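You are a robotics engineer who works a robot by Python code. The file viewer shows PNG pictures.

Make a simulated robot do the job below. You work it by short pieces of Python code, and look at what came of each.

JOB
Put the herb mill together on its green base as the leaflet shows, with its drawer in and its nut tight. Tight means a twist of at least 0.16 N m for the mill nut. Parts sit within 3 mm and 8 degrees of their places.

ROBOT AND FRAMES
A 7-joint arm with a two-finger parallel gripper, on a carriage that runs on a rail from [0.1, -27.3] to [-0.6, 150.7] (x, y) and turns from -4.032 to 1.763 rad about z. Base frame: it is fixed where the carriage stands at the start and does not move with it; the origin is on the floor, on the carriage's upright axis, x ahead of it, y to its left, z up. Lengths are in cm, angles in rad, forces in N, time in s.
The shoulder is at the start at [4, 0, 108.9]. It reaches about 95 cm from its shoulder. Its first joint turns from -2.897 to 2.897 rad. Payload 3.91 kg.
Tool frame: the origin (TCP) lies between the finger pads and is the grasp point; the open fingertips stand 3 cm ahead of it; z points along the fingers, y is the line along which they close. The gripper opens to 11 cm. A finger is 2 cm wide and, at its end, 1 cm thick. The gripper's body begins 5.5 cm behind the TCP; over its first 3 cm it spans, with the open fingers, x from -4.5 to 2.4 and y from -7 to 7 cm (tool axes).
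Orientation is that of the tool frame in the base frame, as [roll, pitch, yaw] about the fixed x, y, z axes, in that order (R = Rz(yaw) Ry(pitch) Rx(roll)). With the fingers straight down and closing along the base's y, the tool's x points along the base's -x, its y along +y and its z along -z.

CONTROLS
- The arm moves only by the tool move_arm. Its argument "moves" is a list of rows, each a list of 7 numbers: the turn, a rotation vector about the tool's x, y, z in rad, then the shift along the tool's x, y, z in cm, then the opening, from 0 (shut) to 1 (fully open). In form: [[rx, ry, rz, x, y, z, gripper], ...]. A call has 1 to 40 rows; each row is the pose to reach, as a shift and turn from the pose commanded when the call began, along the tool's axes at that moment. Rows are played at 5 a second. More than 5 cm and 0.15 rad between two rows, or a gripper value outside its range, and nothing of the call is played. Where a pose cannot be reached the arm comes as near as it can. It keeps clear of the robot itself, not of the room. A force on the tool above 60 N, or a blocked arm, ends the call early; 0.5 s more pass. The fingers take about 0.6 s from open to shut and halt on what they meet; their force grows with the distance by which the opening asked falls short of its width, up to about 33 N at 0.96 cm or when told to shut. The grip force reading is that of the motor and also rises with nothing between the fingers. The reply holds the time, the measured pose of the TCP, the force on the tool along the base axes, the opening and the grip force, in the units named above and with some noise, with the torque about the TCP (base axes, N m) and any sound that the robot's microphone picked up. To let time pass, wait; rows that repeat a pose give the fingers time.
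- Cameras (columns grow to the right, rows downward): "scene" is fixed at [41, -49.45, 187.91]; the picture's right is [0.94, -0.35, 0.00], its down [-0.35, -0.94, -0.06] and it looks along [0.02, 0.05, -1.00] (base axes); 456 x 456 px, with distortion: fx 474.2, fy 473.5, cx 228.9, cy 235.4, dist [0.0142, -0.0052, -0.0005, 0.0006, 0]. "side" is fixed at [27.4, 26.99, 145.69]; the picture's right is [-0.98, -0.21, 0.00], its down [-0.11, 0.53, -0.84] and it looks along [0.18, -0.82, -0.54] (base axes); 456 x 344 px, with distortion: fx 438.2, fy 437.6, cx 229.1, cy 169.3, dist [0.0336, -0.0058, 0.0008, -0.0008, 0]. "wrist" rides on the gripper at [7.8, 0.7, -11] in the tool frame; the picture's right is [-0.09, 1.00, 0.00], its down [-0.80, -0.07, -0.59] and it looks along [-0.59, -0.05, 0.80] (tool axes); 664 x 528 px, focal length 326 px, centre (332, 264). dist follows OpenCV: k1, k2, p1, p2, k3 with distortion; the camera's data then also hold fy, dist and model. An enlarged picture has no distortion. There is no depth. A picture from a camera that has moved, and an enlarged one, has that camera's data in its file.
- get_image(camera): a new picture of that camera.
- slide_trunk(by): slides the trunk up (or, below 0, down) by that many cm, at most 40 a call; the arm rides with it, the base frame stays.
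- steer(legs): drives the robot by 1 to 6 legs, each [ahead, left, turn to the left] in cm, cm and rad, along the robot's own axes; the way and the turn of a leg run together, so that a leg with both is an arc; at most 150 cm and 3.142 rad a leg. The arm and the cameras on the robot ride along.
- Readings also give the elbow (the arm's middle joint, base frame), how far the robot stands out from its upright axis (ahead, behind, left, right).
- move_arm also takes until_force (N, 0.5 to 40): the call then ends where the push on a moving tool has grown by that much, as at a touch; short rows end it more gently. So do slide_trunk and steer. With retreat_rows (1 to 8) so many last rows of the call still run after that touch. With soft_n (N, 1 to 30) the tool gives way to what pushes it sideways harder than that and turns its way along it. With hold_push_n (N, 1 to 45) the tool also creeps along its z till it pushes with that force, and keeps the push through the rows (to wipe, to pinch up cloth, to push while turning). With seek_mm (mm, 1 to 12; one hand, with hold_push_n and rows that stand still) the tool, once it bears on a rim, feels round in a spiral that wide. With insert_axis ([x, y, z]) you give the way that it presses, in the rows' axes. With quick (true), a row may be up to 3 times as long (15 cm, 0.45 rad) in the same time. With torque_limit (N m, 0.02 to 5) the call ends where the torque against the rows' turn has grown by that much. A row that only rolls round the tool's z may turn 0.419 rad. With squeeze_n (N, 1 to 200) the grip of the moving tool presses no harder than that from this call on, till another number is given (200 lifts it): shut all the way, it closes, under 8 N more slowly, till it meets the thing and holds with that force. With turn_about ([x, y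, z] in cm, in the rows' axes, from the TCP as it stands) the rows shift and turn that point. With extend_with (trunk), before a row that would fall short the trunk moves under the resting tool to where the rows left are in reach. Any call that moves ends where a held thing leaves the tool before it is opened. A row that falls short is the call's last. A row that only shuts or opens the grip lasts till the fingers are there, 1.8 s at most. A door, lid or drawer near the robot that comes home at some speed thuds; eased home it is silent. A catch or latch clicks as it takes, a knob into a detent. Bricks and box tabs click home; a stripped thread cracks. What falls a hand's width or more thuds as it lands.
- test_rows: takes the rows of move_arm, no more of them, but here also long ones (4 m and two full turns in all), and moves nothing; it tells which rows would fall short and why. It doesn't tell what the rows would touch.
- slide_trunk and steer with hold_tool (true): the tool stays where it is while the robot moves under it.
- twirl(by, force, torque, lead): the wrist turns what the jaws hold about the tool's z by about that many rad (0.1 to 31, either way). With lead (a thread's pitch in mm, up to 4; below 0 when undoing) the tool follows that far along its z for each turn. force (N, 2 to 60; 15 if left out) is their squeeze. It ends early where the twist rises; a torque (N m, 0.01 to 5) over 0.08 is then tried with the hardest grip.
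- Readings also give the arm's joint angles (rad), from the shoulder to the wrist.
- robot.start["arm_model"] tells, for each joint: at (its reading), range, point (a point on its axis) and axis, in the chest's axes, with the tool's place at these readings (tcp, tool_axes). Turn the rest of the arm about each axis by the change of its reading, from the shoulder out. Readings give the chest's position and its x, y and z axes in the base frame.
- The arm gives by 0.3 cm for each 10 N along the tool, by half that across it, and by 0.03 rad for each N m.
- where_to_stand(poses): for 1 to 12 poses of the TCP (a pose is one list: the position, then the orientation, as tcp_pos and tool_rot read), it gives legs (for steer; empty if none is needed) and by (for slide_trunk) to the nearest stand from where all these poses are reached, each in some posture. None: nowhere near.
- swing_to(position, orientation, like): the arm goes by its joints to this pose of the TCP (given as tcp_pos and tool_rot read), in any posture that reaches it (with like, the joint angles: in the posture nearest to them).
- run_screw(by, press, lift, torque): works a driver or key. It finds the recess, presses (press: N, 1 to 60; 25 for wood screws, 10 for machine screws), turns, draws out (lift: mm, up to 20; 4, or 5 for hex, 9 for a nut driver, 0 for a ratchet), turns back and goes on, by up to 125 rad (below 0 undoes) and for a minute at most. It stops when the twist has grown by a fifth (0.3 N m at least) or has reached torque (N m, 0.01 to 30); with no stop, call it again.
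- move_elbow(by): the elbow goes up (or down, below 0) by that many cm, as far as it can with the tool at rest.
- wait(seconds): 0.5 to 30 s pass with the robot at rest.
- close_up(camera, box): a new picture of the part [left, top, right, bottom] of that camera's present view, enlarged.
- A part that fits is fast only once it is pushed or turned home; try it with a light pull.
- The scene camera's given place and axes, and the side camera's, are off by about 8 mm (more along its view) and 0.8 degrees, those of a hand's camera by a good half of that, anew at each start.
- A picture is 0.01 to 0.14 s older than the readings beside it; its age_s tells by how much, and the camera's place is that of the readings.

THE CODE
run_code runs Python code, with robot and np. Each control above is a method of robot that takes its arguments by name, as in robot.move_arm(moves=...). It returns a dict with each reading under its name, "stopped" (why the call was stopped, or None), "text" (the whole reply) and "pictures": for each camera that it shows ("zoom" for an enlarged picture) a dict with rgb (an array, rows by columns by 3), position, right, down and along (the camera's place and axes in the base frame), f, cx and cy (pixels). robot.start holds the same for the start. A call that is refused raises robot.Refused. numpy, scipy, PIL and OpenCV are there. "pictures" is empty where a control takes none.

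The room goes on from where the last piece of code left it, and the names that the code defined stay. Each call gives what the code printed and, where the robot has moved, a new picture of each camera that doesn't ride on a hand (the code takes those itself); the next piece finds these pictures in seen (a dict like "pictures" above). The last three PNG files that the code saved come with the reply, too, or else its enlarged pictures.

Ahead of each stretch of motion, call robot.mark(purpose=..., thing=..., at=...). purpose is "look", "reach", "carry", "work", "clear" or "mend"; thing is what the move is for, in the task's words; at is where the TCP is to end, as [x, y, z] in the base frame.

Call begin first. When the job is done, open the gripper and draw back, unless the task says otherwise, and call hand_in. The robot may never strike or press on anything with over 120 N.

Request:
begin()

```text
The code runs in /workdir/runs/start0.
time: 0.0
tcp_pos: [32.95, -25.54, 121.95]
tool_rot: [-3.141, 0.001, -3.141]
ft_force: [0.0, 0.0, 0.4]
moment: [0.0, 0.0, 0.0]
grip_width: 10.98
grip_force: 0.0
joint angles: [-0.227, -0.051, -0.916, 1.834, -0.04, 1.339, -0.677]
elbow: [5.04, -2.89, 146.7]
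trunk travel left (down, up): [-53.4, 5.6]
robot x, y, heading: [-0.23, -0.41, 0.006]
stands out: [38.4, 20.9, 171.8, 48.3]
chest position: [-0.02, -0.02, 108.86]
chest axes: [[1.0, 0.0, 0.0], [0.0, 1.0, 0.0], [0.0, 0.0, 1.0]]
at 0 s; pictures: scene, side
```

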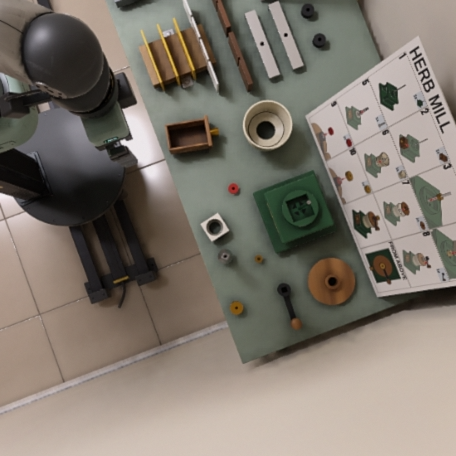

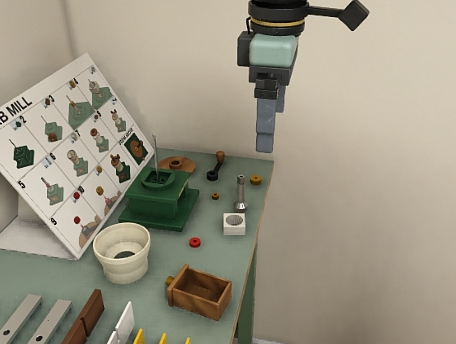

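```python
from PIL import Image
import cv2, json
print({k:(v if k!='pictures' else {c:{kk:vv for kk,vv in p.items() if kk!='rgb'} for c,p in v.items()}) for k,v in robot.start.items()})
def save(p,name,rot=0,scale=1):
    im=Image.fromarray(p['rgb'] if isinstance(p,dict) else p)
    if scale!=1: im=im.resize((int(im.width*scale),int(im.height*scale)),Image.LANCZOS)
    if rot: im=im.rotate(rot,expand=True,resample=Image.BICUBIC)
    im.save(name)
r=robot.close_up(camera='scene',box=[290,30,456,300]); z=r['pictures']['zoom']; print(z['rgb'].shape, r['text'])
save(z,'a.png')
r=robot.close_up(camera='side',box=[0,45,170,265]); z=r['pictures']['zoom']; print(z['rgb'].shape)
save(z,'b.png')
r=robot.get_image(camera='wrist'); save(r['pictures']['wrist'],'c.png')
```

```text
{'stopped': None, 'text': 'time: 0.0\ntcp_pos: [32.95, -25.54, 121.95]\ntool_rot: [-3.141, 0.001, -3.141]\nft_force: [0.0, 0.0, 0.4]\nmoment: [0.0, 0.0, 0.0]\ngrip_width: 10.98\ngrip_force: 0.0\njoint angles: [-0.227, -0.051, -0.916, 1.834, -0.04, 1.339, -0.677]\nelbow: [5.04, -2.89, 146.7]\ntrunk travel left (down, up): [-53.4, 5.6]\nrobot x, y, heading: [-0.23, -0.41, 0.006]\nstands out: [38.4, 20.9, 171.8, 48.3]\nchest position: [-0.02, -0.02, 108.86]\nchest axes: [[1.0, 0.0, 0.0], [0.0, 1.0, 0.0], [0.0, 0.0, 1.0]]', 'time': 0.0, 'tcp_pos': [32.95, -25.54, 121.95], 'tool_rot': [-3.141, 0.001, -3.141], 'ft_force': [0.0, 0.0, 0.4], 'moment': [0.0, 0.0, 0.0], 'grip_width': 10.98, 'grip_force': 0.0, 'joint angles': [-0.227, -0.051, -0.916, 1.834, -0.04, 1.339, -0.677], 'elbow': [5.04, -2.89, 146.7], 'trunk travel left (down, up)': [-53.4, 5.6], 'robot x, y, heading': [-0.23, -0.41, 0.006], 'stands out': [38.4, 20.9, 171.8, 48.3], 'chest position': [-0.02, -0.02, 108.86], 'chest axes': [[1.0, 0.0, 0.0], [0.0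, 1.0, 0.0], [0.0, 0.0, 1.0]], 'pictures': {'scene': {'position': array([ 41.  , -49.45, 187.91]), 'right': array([ 0.9383, -0.3458,  0.    ]), 'down': array([-0.3452, -0.9368, -0.0574]), 'along': array([ 0.0198,  0.0539, -0.9984]), 'f': 474.2, 'cx': 228.9, 'cy': 235.4, 'fy': 473.5, 'dist': array([ 0.0142, -0.0052, -0.0005,  0.0006,  0.    ]), 'model': 'radial', 'age_s': 0.105}, 'wrist': {'position': array([ 25.04, -24.83, 132.96]), 'right': array([ 8.91e-02,  9.96e-01, -9.00e-04]), 'down': array([ 0.801 , -0.0711,  0.5944]), 'along': array([ 0.5919, -0.0537, -0.8041]), 'f': 325.5, 'cx': 332.0, 'cy': 264.0, 'age_s': 0.038}, 'side': {'position': array([ 27.4 ,  26.99, 145.69]), 'right': array([-0.9776, -0.2104,  0.    ]), 'down': array([-0.1135,  0.5272, -0.8421]), 'along': array([ 0.1772, -0.8233, -0.5393]), 'f': 438.2, 'cx': 229.1, 'cy': 169.3, 'fy': 437.6, 'dist': array([ 0.0336, -0.0058,  0.0008, -0.0008,  0.    ]), 'model': 'radial', 'age_s': 0.078}}, 'arm_model': {'at': [-0.22742, -0.05044, -0.9156, 1.83364, -0.04084, 1.33902, -0.67789], 'range': [[-2.86234, 2.86234], [-1.46608, 2.05949], [-2.56563, 2.56563], [0.03491, 2.56563], [-2.86234, 2.86234], [-2.00713, 2.00713], [-3.00197, 3.00197]], 'point': [[4.0, 0.0, -16.0], [4.0, 0.0, 0.0], [3.44, -0.13, 11.39], [5.05, -2.83, 38.07], [14.36, -10.53, 39.1], [32.92, -25.47, 33.47], [32.92, -25.47, 26.47]], 'axis': [[0.0, 0.0, -1.0], [-0.2255, 0.9742, 0.0], [-0.0491, -0.0114, 0.9987], [0.634, 0.7723, 0.0399], [0.758, -0.6104, -0.2298], [0.6273, 0.7788, 0.0002], [0.0, 0.0002, -1.0]], 'slides': [False, False, False, False, False, False, False], 'tcp': [32.92, -25.47, 12.97], 'tool_axes': [[-1.0, 0.0001, 0.0], [0.0001, 1.0, 0.0002], [0.0, 0.0002, -1.0]]}}
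(456, 456, 3) 1.69 times; it has an f, cx and cy of its own
(347, 456, 3)
at 0 s; pictures: a.png, b.png, c.png
```

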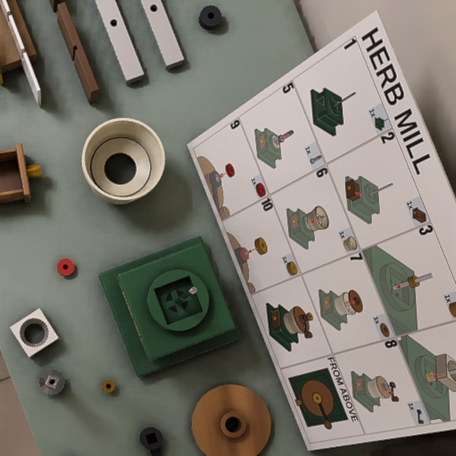

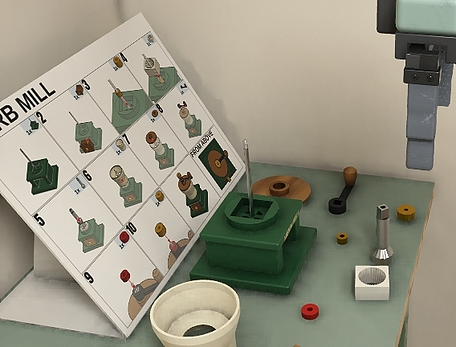

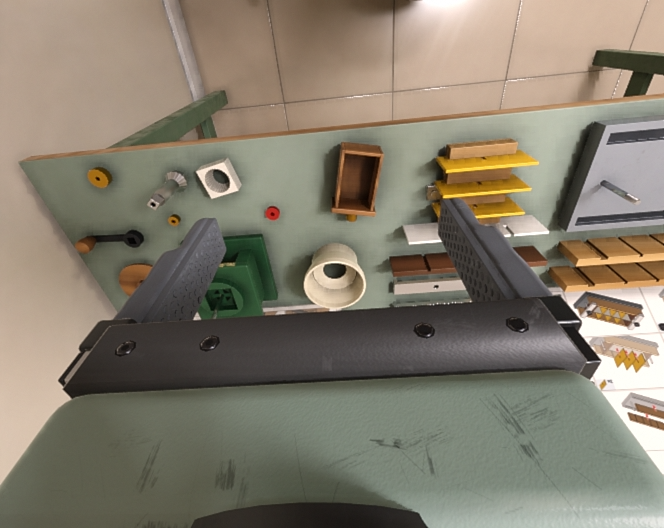

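```python
def zoom(cam,cx,cy,h):
    r=robot.close_up(camera=cam,box=[cx-h,cy-h,cx+h,cy+h]); return r['pictures']['zoom']
def tile(ims,name,cols=2):
    ims=[Image.fromarray(i['rgb']) if isinstance(i,dict) else (Image.fromarray(i) if isinstance(i,np.ndarray) else i) for i in ims]
    w=max(i.width for i in ims);h=max(i.height for i in ims)
    rows=(len(ims)+cols-1)//cols
    o=Image.new('RGB',(w*cols,h*rows))
    for k,i in enumerate(ims): o.paste(i,((k%cols)*w,(k//cols)*h))
    o.save(name)
def pan(cx,cy,h=32,rot=70):
    z=zoom('scene',cx,cy,h)
    return Image.fromarray(z['rgb']).resize((640,640),Image.LANCZOS).rotate(rot,resample=Image.BICUBIC)
P=[pan(392,95),pan(411,145),pan(424,195),pan(424,250),pan(357,115),pan(378,163),pan(397,212),pan(416,262),pan(326,139),pan(346,181),pan(366,224),pan(386,266)]
tile(P[:4],'a.png');tile(P[4:8],'b.png');tile(P[8:],'c.png')
```

```text
at 0 s; pictures: a.png, b.png, c.png
```

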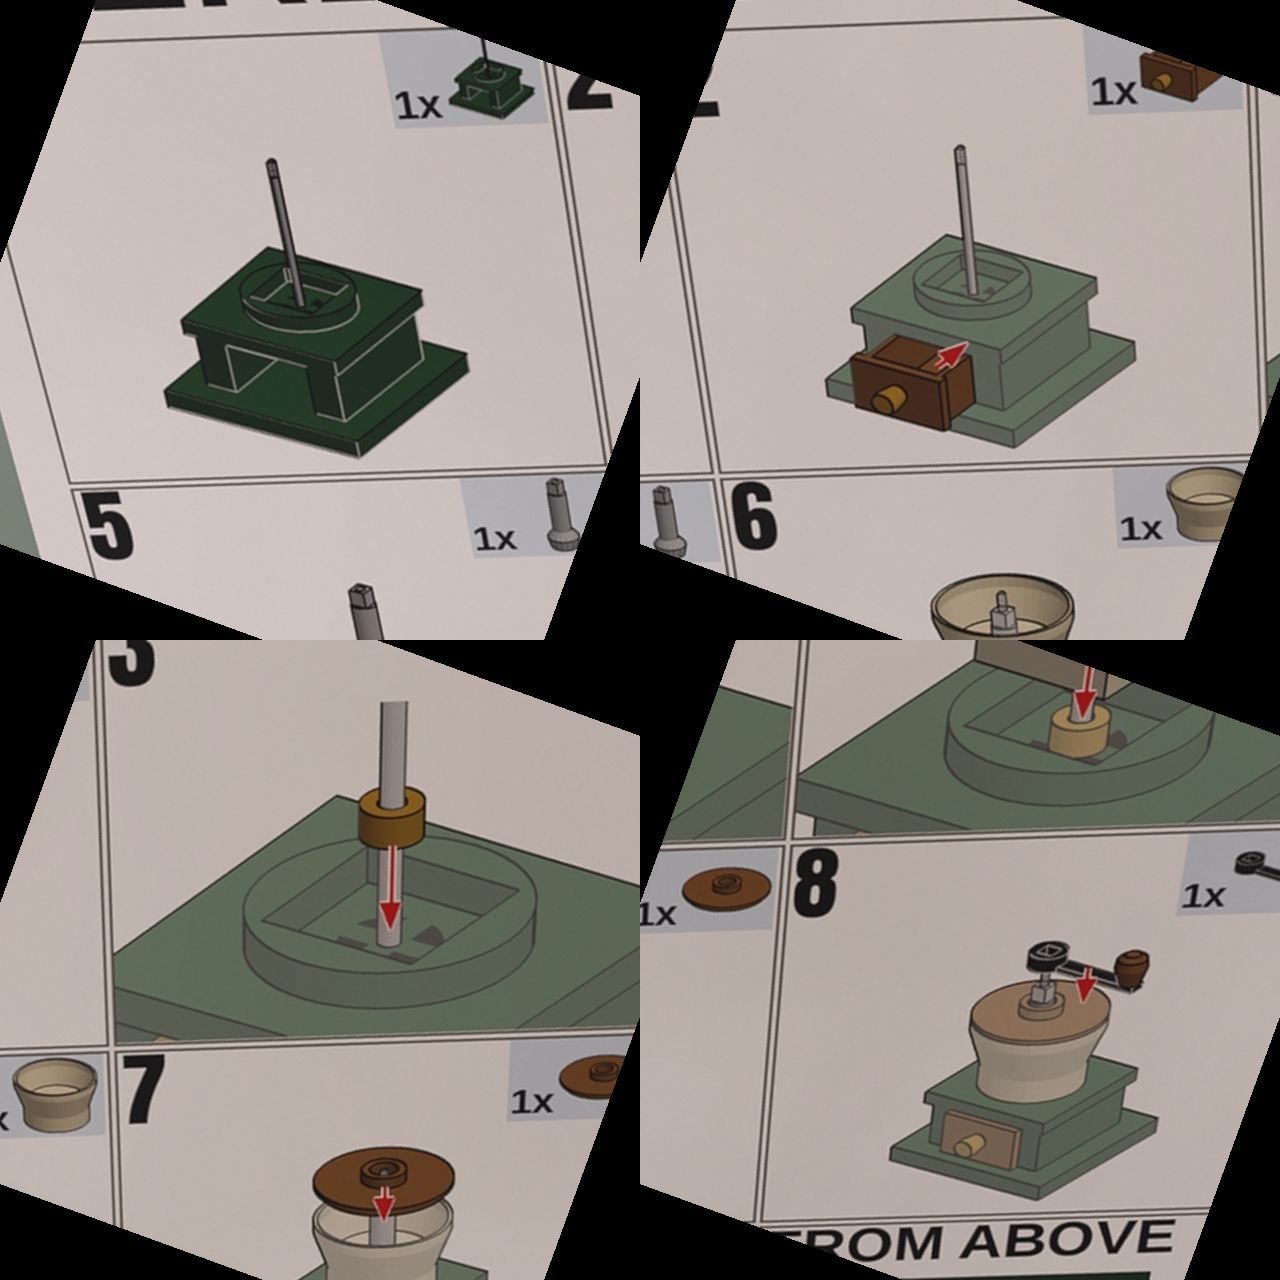

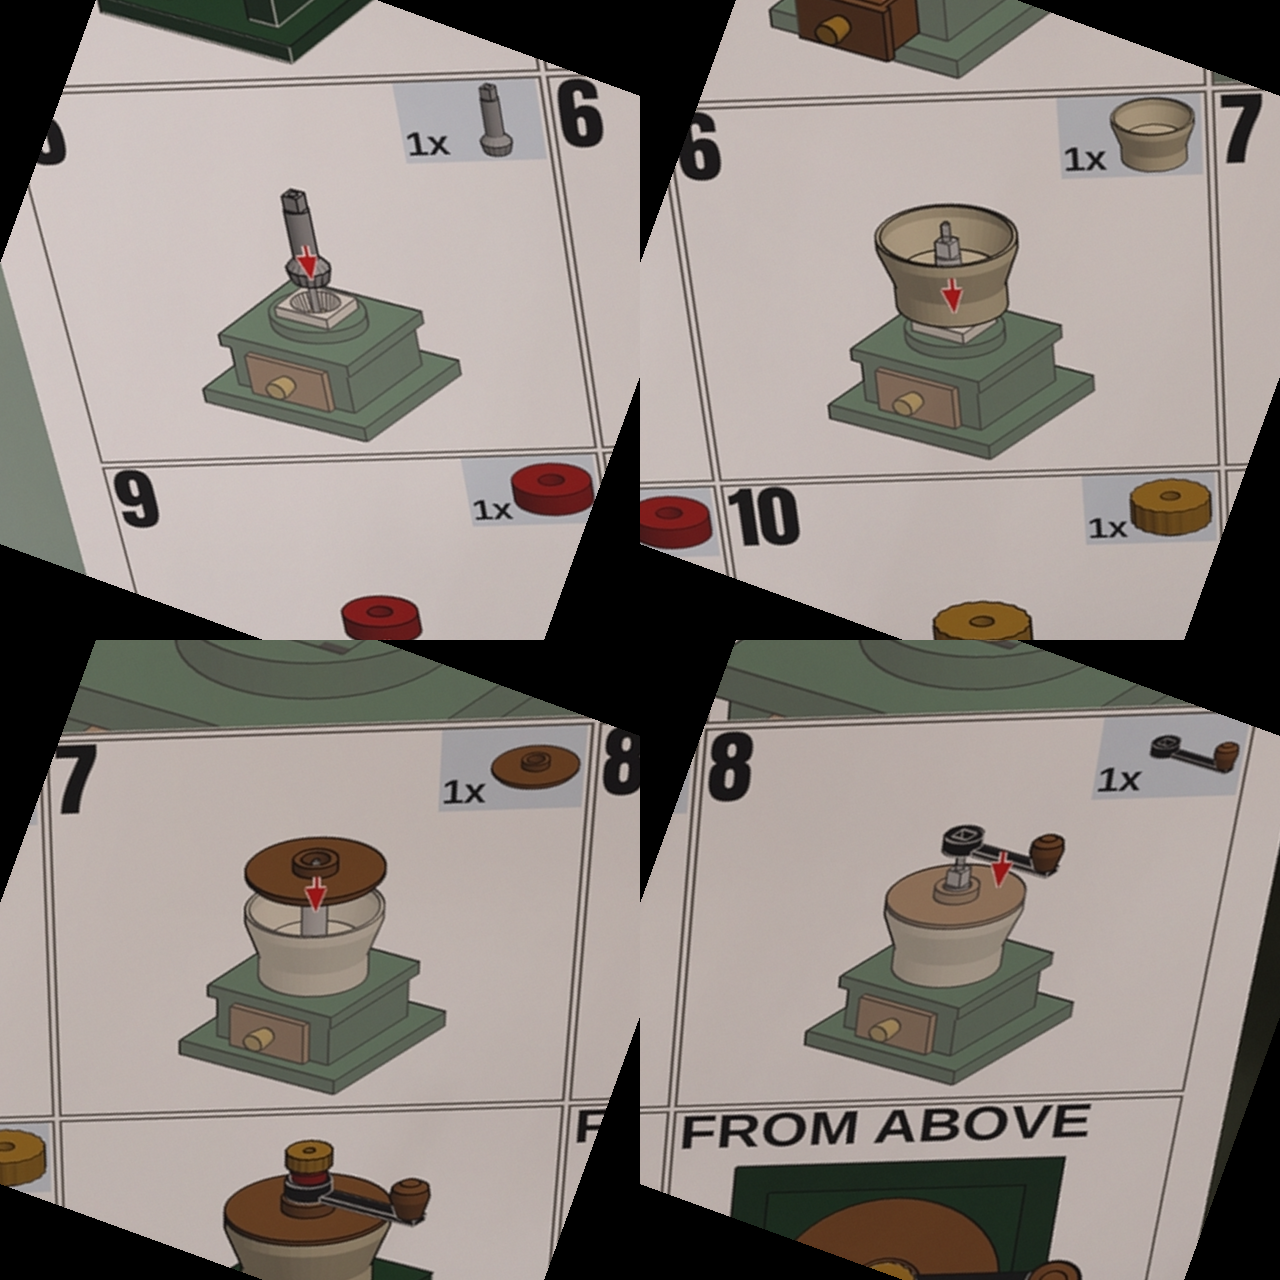

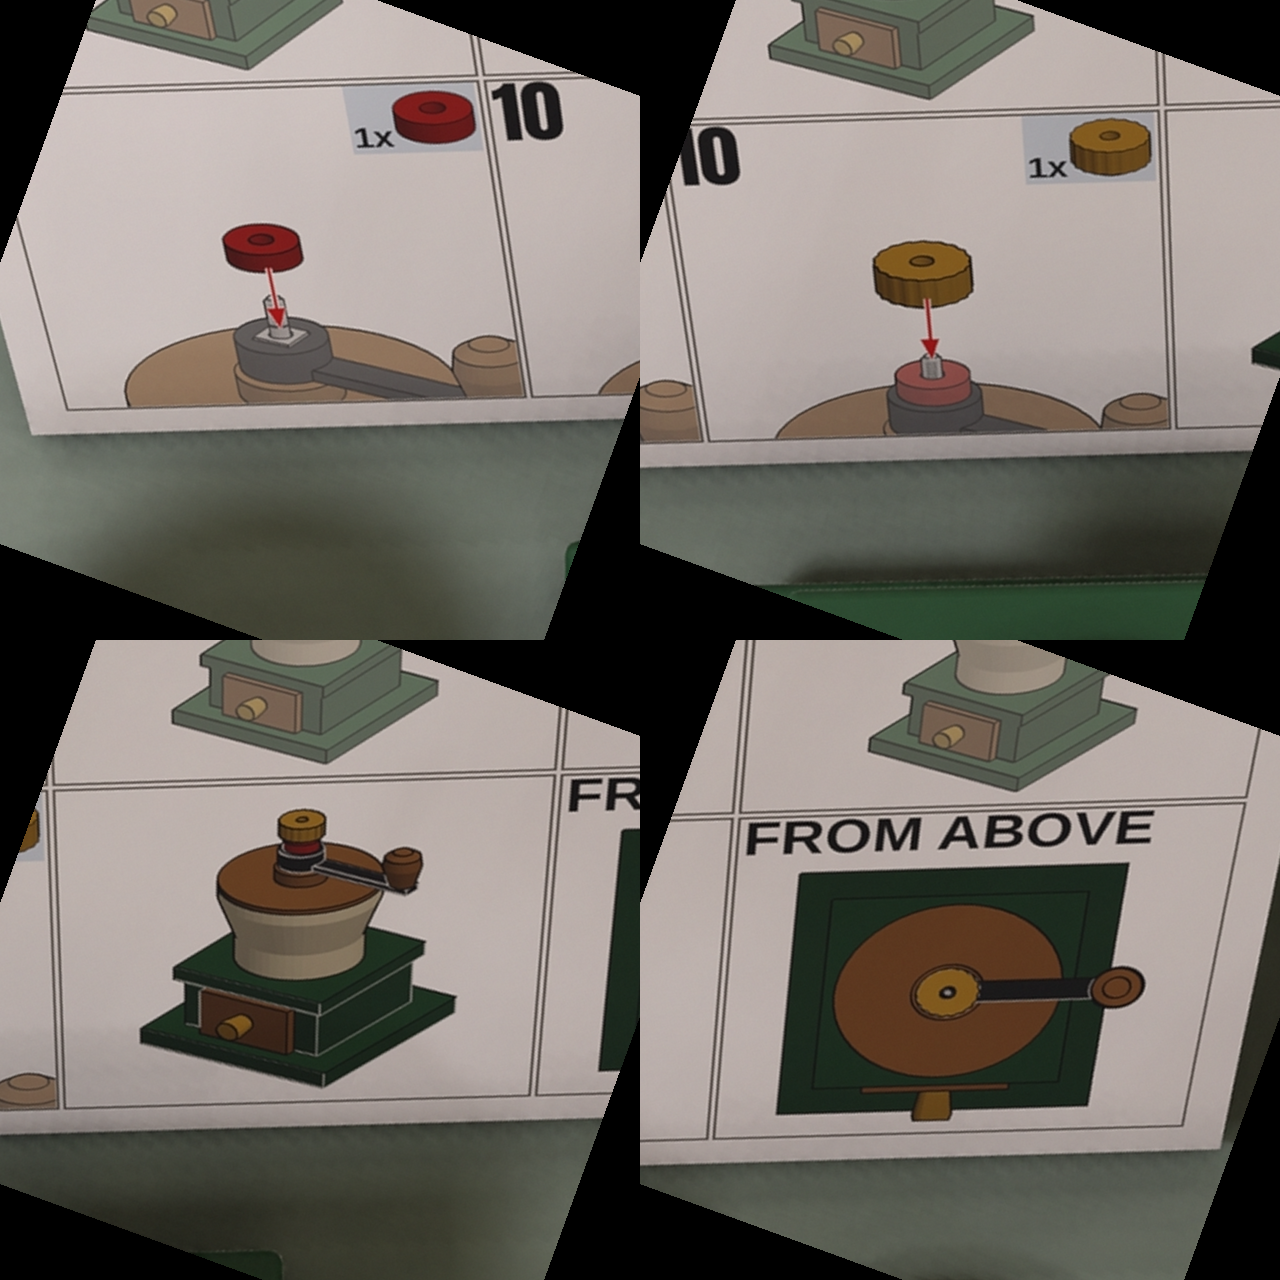

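```python
def big(z,s=640):
    im=Image.fromarray(z['rgb']); k=s/im.width
    return im.resize((s,int(im.height*k)),Image.LANCZOS)
tile([big(zoom('side',97,88,24)),big(zoom('side',160,185,52)),big(zoom('side',236,200,38)),big(zoom('side',200,172,34))],'a.png')
tile([big(zoom('scene',294,213,46)),big(zoom('scene',224,240,36)),big(zoom('scene',288,305,38)),big(zoom('scene',331,282,38))],'b.png')
tile([big(zoom('scene',192,135,38)),big(zoom('scene',267,126,38)),big(zoom('side',200,290,36)),big(zoom('side',122,252,36))],'c.png')
```

```text
at 0 s; pictures: a.png, b.png, c.png
```

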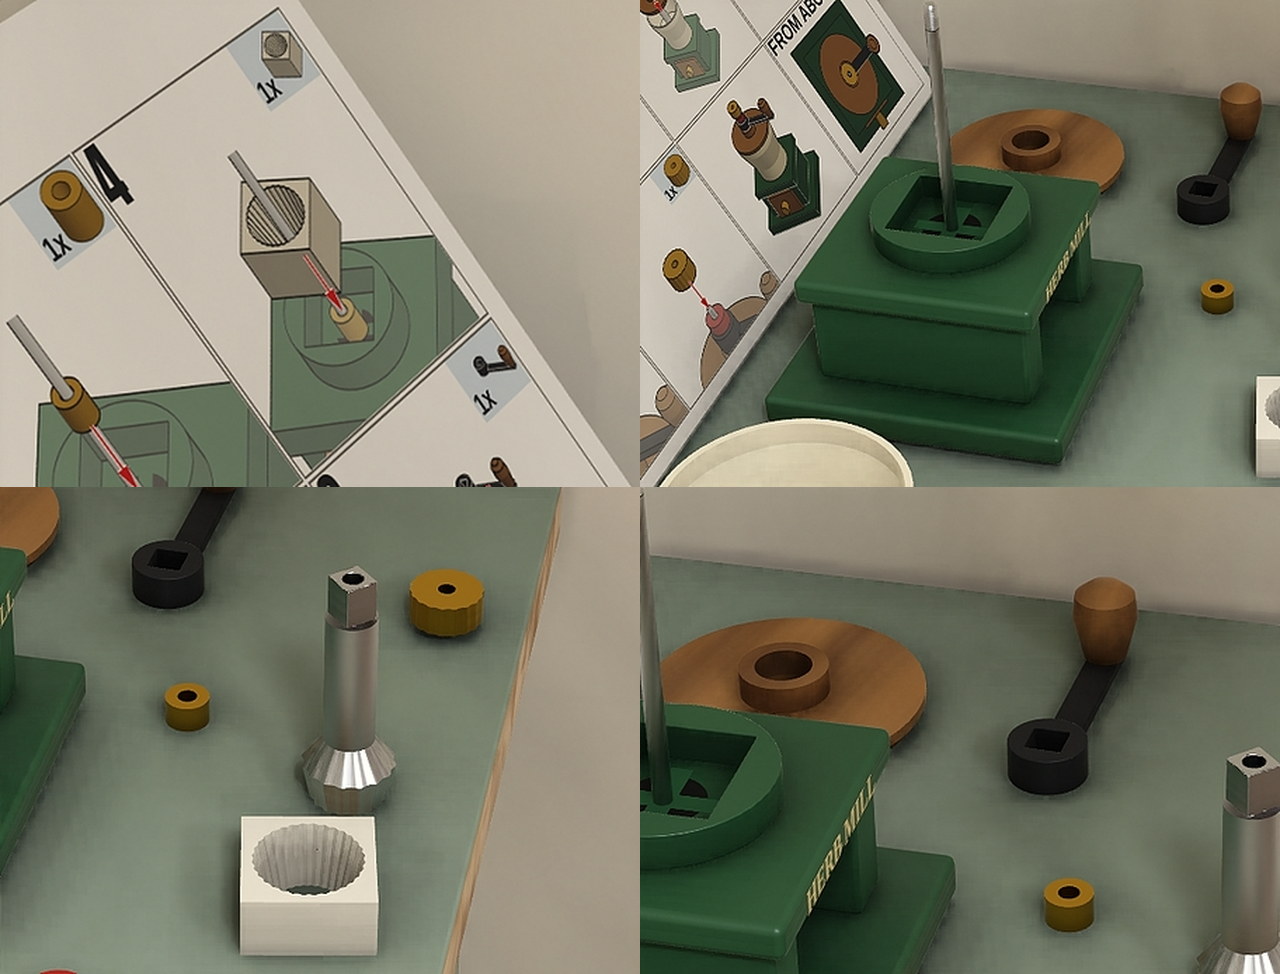

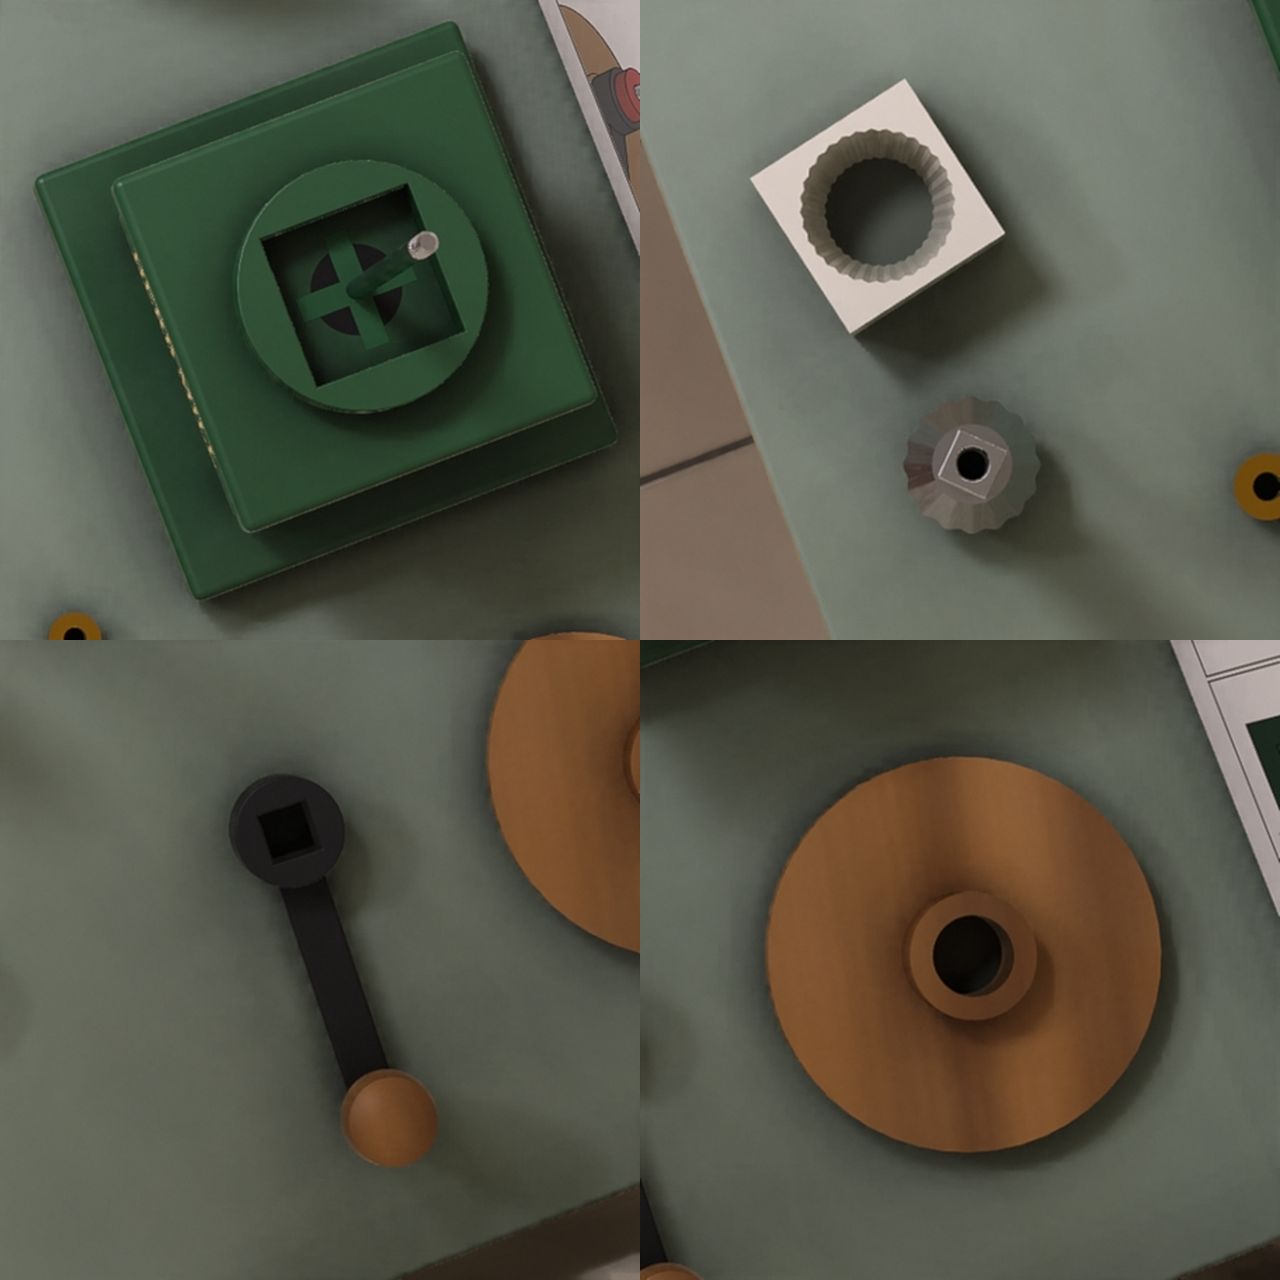

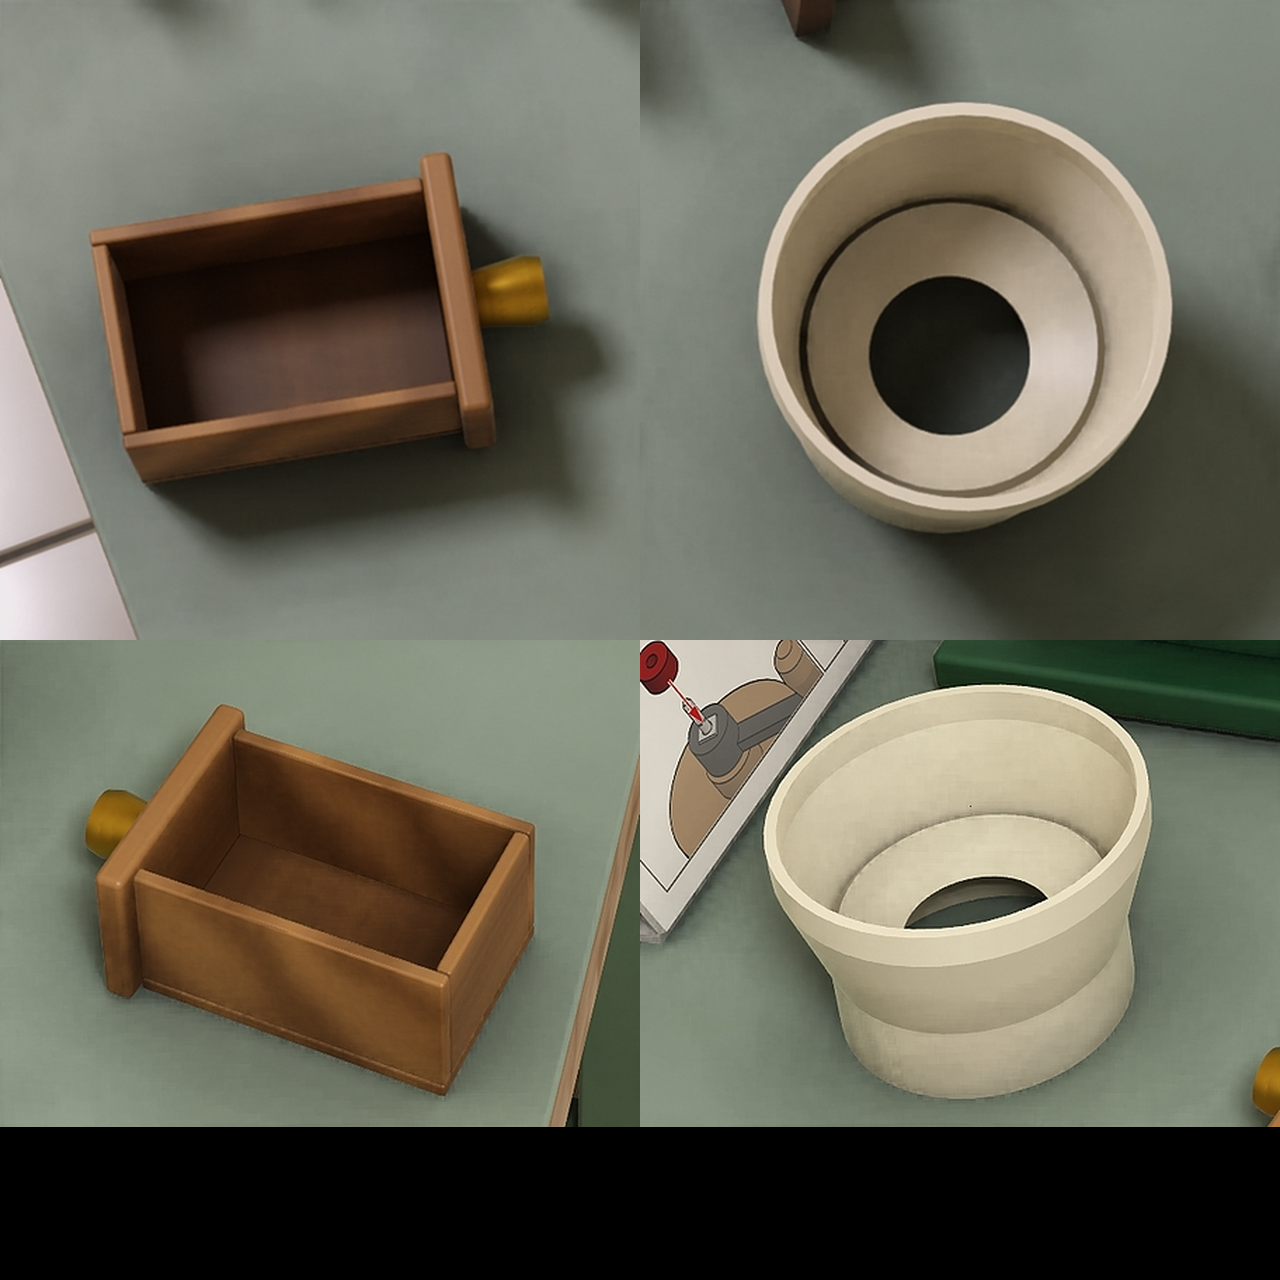

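```python
from scipy.spatial.transform import Rotation as Rot
Z={}
Z['w0a']=zoom('wrist',135,205,66); Z['w0b']=zoom('wrist',235,200,56); Z['w0c']=zoom('wrist',358,182,56)
Z['w0d']=zoom('wrist',335,275,56)
for k in Z: print(k,{kk:vv for kk,vv in Z[k].items() if kk!='rgb'},Z[k]['rgb'].shape)
tile([Z['w0a'],Z['w0b'],Z['w0c'],Z['w0d']],'a.png')
Z['sd_f']=zoom('side',270,115,50)
print({kk:vv for kk,vv in Z['sd_f'].items() if kk!='rgb'})
tile([big(Z['sd_f'],912),big(zoom('side',300,70,92),912)],'b.png',1)
```

```text
w0a {'position': array([ 25.04, -24.83, 132.96]), 'right': array([ 8.91e-02,  9.96e-01, -9.00e-04]), 'down': array([ 0.801 , -0.0711,  0.5944]), 'along': array([ 0.5919, -0.0537, -0.8041]), 'f': 1302.0, 'cx': 1120.0, 'cy': 500.0, 'age_s': 0.038} (528, 664, 3)
w0b {'position': array([ 25.04, -24.83, 132.96]), 'right': array([ 8.91e-02,  9.96e-01, -9.00e-04]), 'down': array([ 0.801 , -0.0711,  0.5944]), 'along': array([ 0.5919, -0.0537, -0.8041]), 'f': 1534.5, 'cx': 789.3, 'cy': 565.7, 'age_s': 0.038} (528, 664, 3)
w0c {'position': array([ 25.04, -24.83, 132.96]), 'right': array([ 8.91e-02,  9.96e-01, -9.00e-04]), 'down': array([ 0.801 , -0.0711,  0.5944]), 'along': array([ 0.5919, -0.0537, -0.8041]), 'f': 1534.5, 'cx': 209.4, 'cy': 650.6, 'age_s': 0.038} (528, 664, 3)
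w0d {'position': array([ 25.04, -24.83, 132.96]), 'right': array([ 8.91e-02,  9.96e-01, -9.00e-04]), 'down': array([ 0.801 , -0.0711,  0.5944]), 'along': array([ 0.5919, -0.0537, -0.8041]), 'f': 1534.5, 'cx': 317.9, 'cy': 212.1, 'age_s': 0.038} (528, 664, 3)
{'position': array([ 27.4 ,  26.99, 145.69]), 'right': array([-0.9776, -0.2104,  0.    ]), 'down': array([-0.1135,  0.5272, -0.8421]), 'along': array([ 0.1772, -0.8233, -0.5393]), 'f': 1520.2, 'cx': 86.2, 'cy': 361.7, 'age_s': 0.078}
Traceback (most recent call last):
  File "code4", line 10, in <module>
    tile([big(Z['sd_f'],912),big(zoom('side',300,70,92),912)],'b.png',1)
                                 ~~~~^^^^^^^^^^^^^^^^^^
  File "code2", line 3, in zoom
    r=robot.close_up(camera=cam,box=[cx-h,cy-h,cx+h,cy+h]); return r['pictures']['zoom']
Refused: -22 is not a number from 0 to 344
at 0 s; pictures: a.png
```

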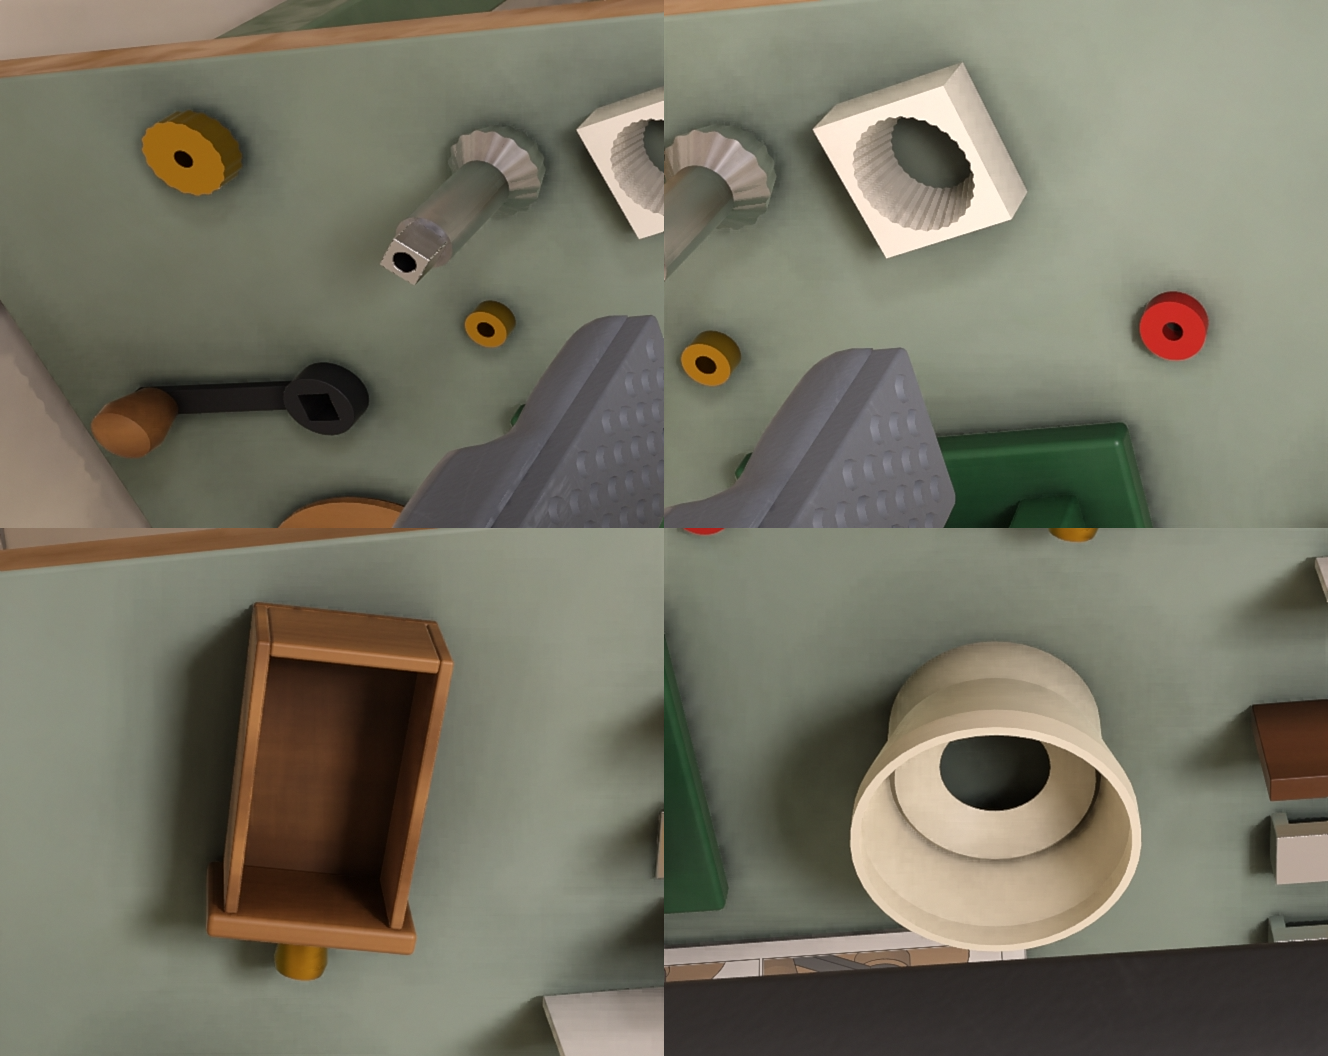

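```python
SZ={'scene':(456,456),'side':(456,344),'wrist':(664,528)}
C0={c:robot.start['pictures'][c] for c in SZ}
def mosaic(cam,box,k=6):
    W,H=SZ[cam]; c=C0[cam]
    l,t,r_,b=box; l=max(l,0);t=max(t,0);r_=min(r_,W);b=min(b,H)
    f=c['f']*k; cx=(c['cx']-l)*k; cy=(c['cy']-t)*k
    ow,oh=int((r_-l)*k),int((b-t)*k)
    acc=np.zeros((oh,ow,3),np.float32); wt=np.zeros((oh,ow),np.float32)
    tw,th=W/k,H/k
    def starts(a,b_,s,M):
        if b_-a<=s*0.98: return [min(max((a+b_-s)/2,0),M-s)]
        n=int(np.ceil((b_-a+4-s)/(s*0.85)))+1
        return [min(max(x,0),M-s) for x in np.linspace(a-2,b_+2-s,n)]
    for y in starts(t,b,th,H):
        for x in starts(l,r_,tw,W):
            z=robot.close_up(camera=cam,box=[float(x),float(y),float(min(x+tw,W)),float(min(y+th,H))])['pictures']['zoom']
            s=f/z['f']
            M=np.array([[s,0,cx-0.5-s*(z['cx']-0.5)],[0,s,cy-0.5-s*(z['cy']-0.5)]])
            h_,w_=z['rgb'].shape[:2]
            ww=np.minimum.outer(np.minimum(np.arange(h_),np.arange(h_)[::-1]),np.minimum(np.arange(w_),np.arange(w_)[::-1])).astype(np.float32)
            w2=cv2.warpAffine(ww,M,(ow,oh))
            acc+=cv2.warpAffine(z['rgb'].astype(np.float32),M,(ow,oh),flags=cv2.INTER_CUBIC,borderMode=cv2.BORDER_REPLICATE)*w2[...,None]; wt+=w2
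    p={kk:z[kk] for kk in ('position','right','down','along')}
    p.update(rgb=np.clip(acc/np.maximum(wt,1e-6)[...,None],0,255).astype(np.uint8),f=f,cx=cx,cy=cy,cam=cam)
    return p
import time
t=time.time()
M={}
M['sc0']=mosaic('scene',[150,80,400,370]); print(time.time()-t)
M['sd0']=mosaic('side',[80,0,330,330]); print(time.time()-t)
M['w0']=mosaic('wrist',[10,120,560,330],4); print(time.time()-t)
save(M['sc0'],'a.png');save(M['sd0'],'b.png');save(M['w0'],'c.png')
```

```text
12.653635501861572
29.503700256347656
35.092488288879395
at 0 s; pictures: a.png, b.png
```

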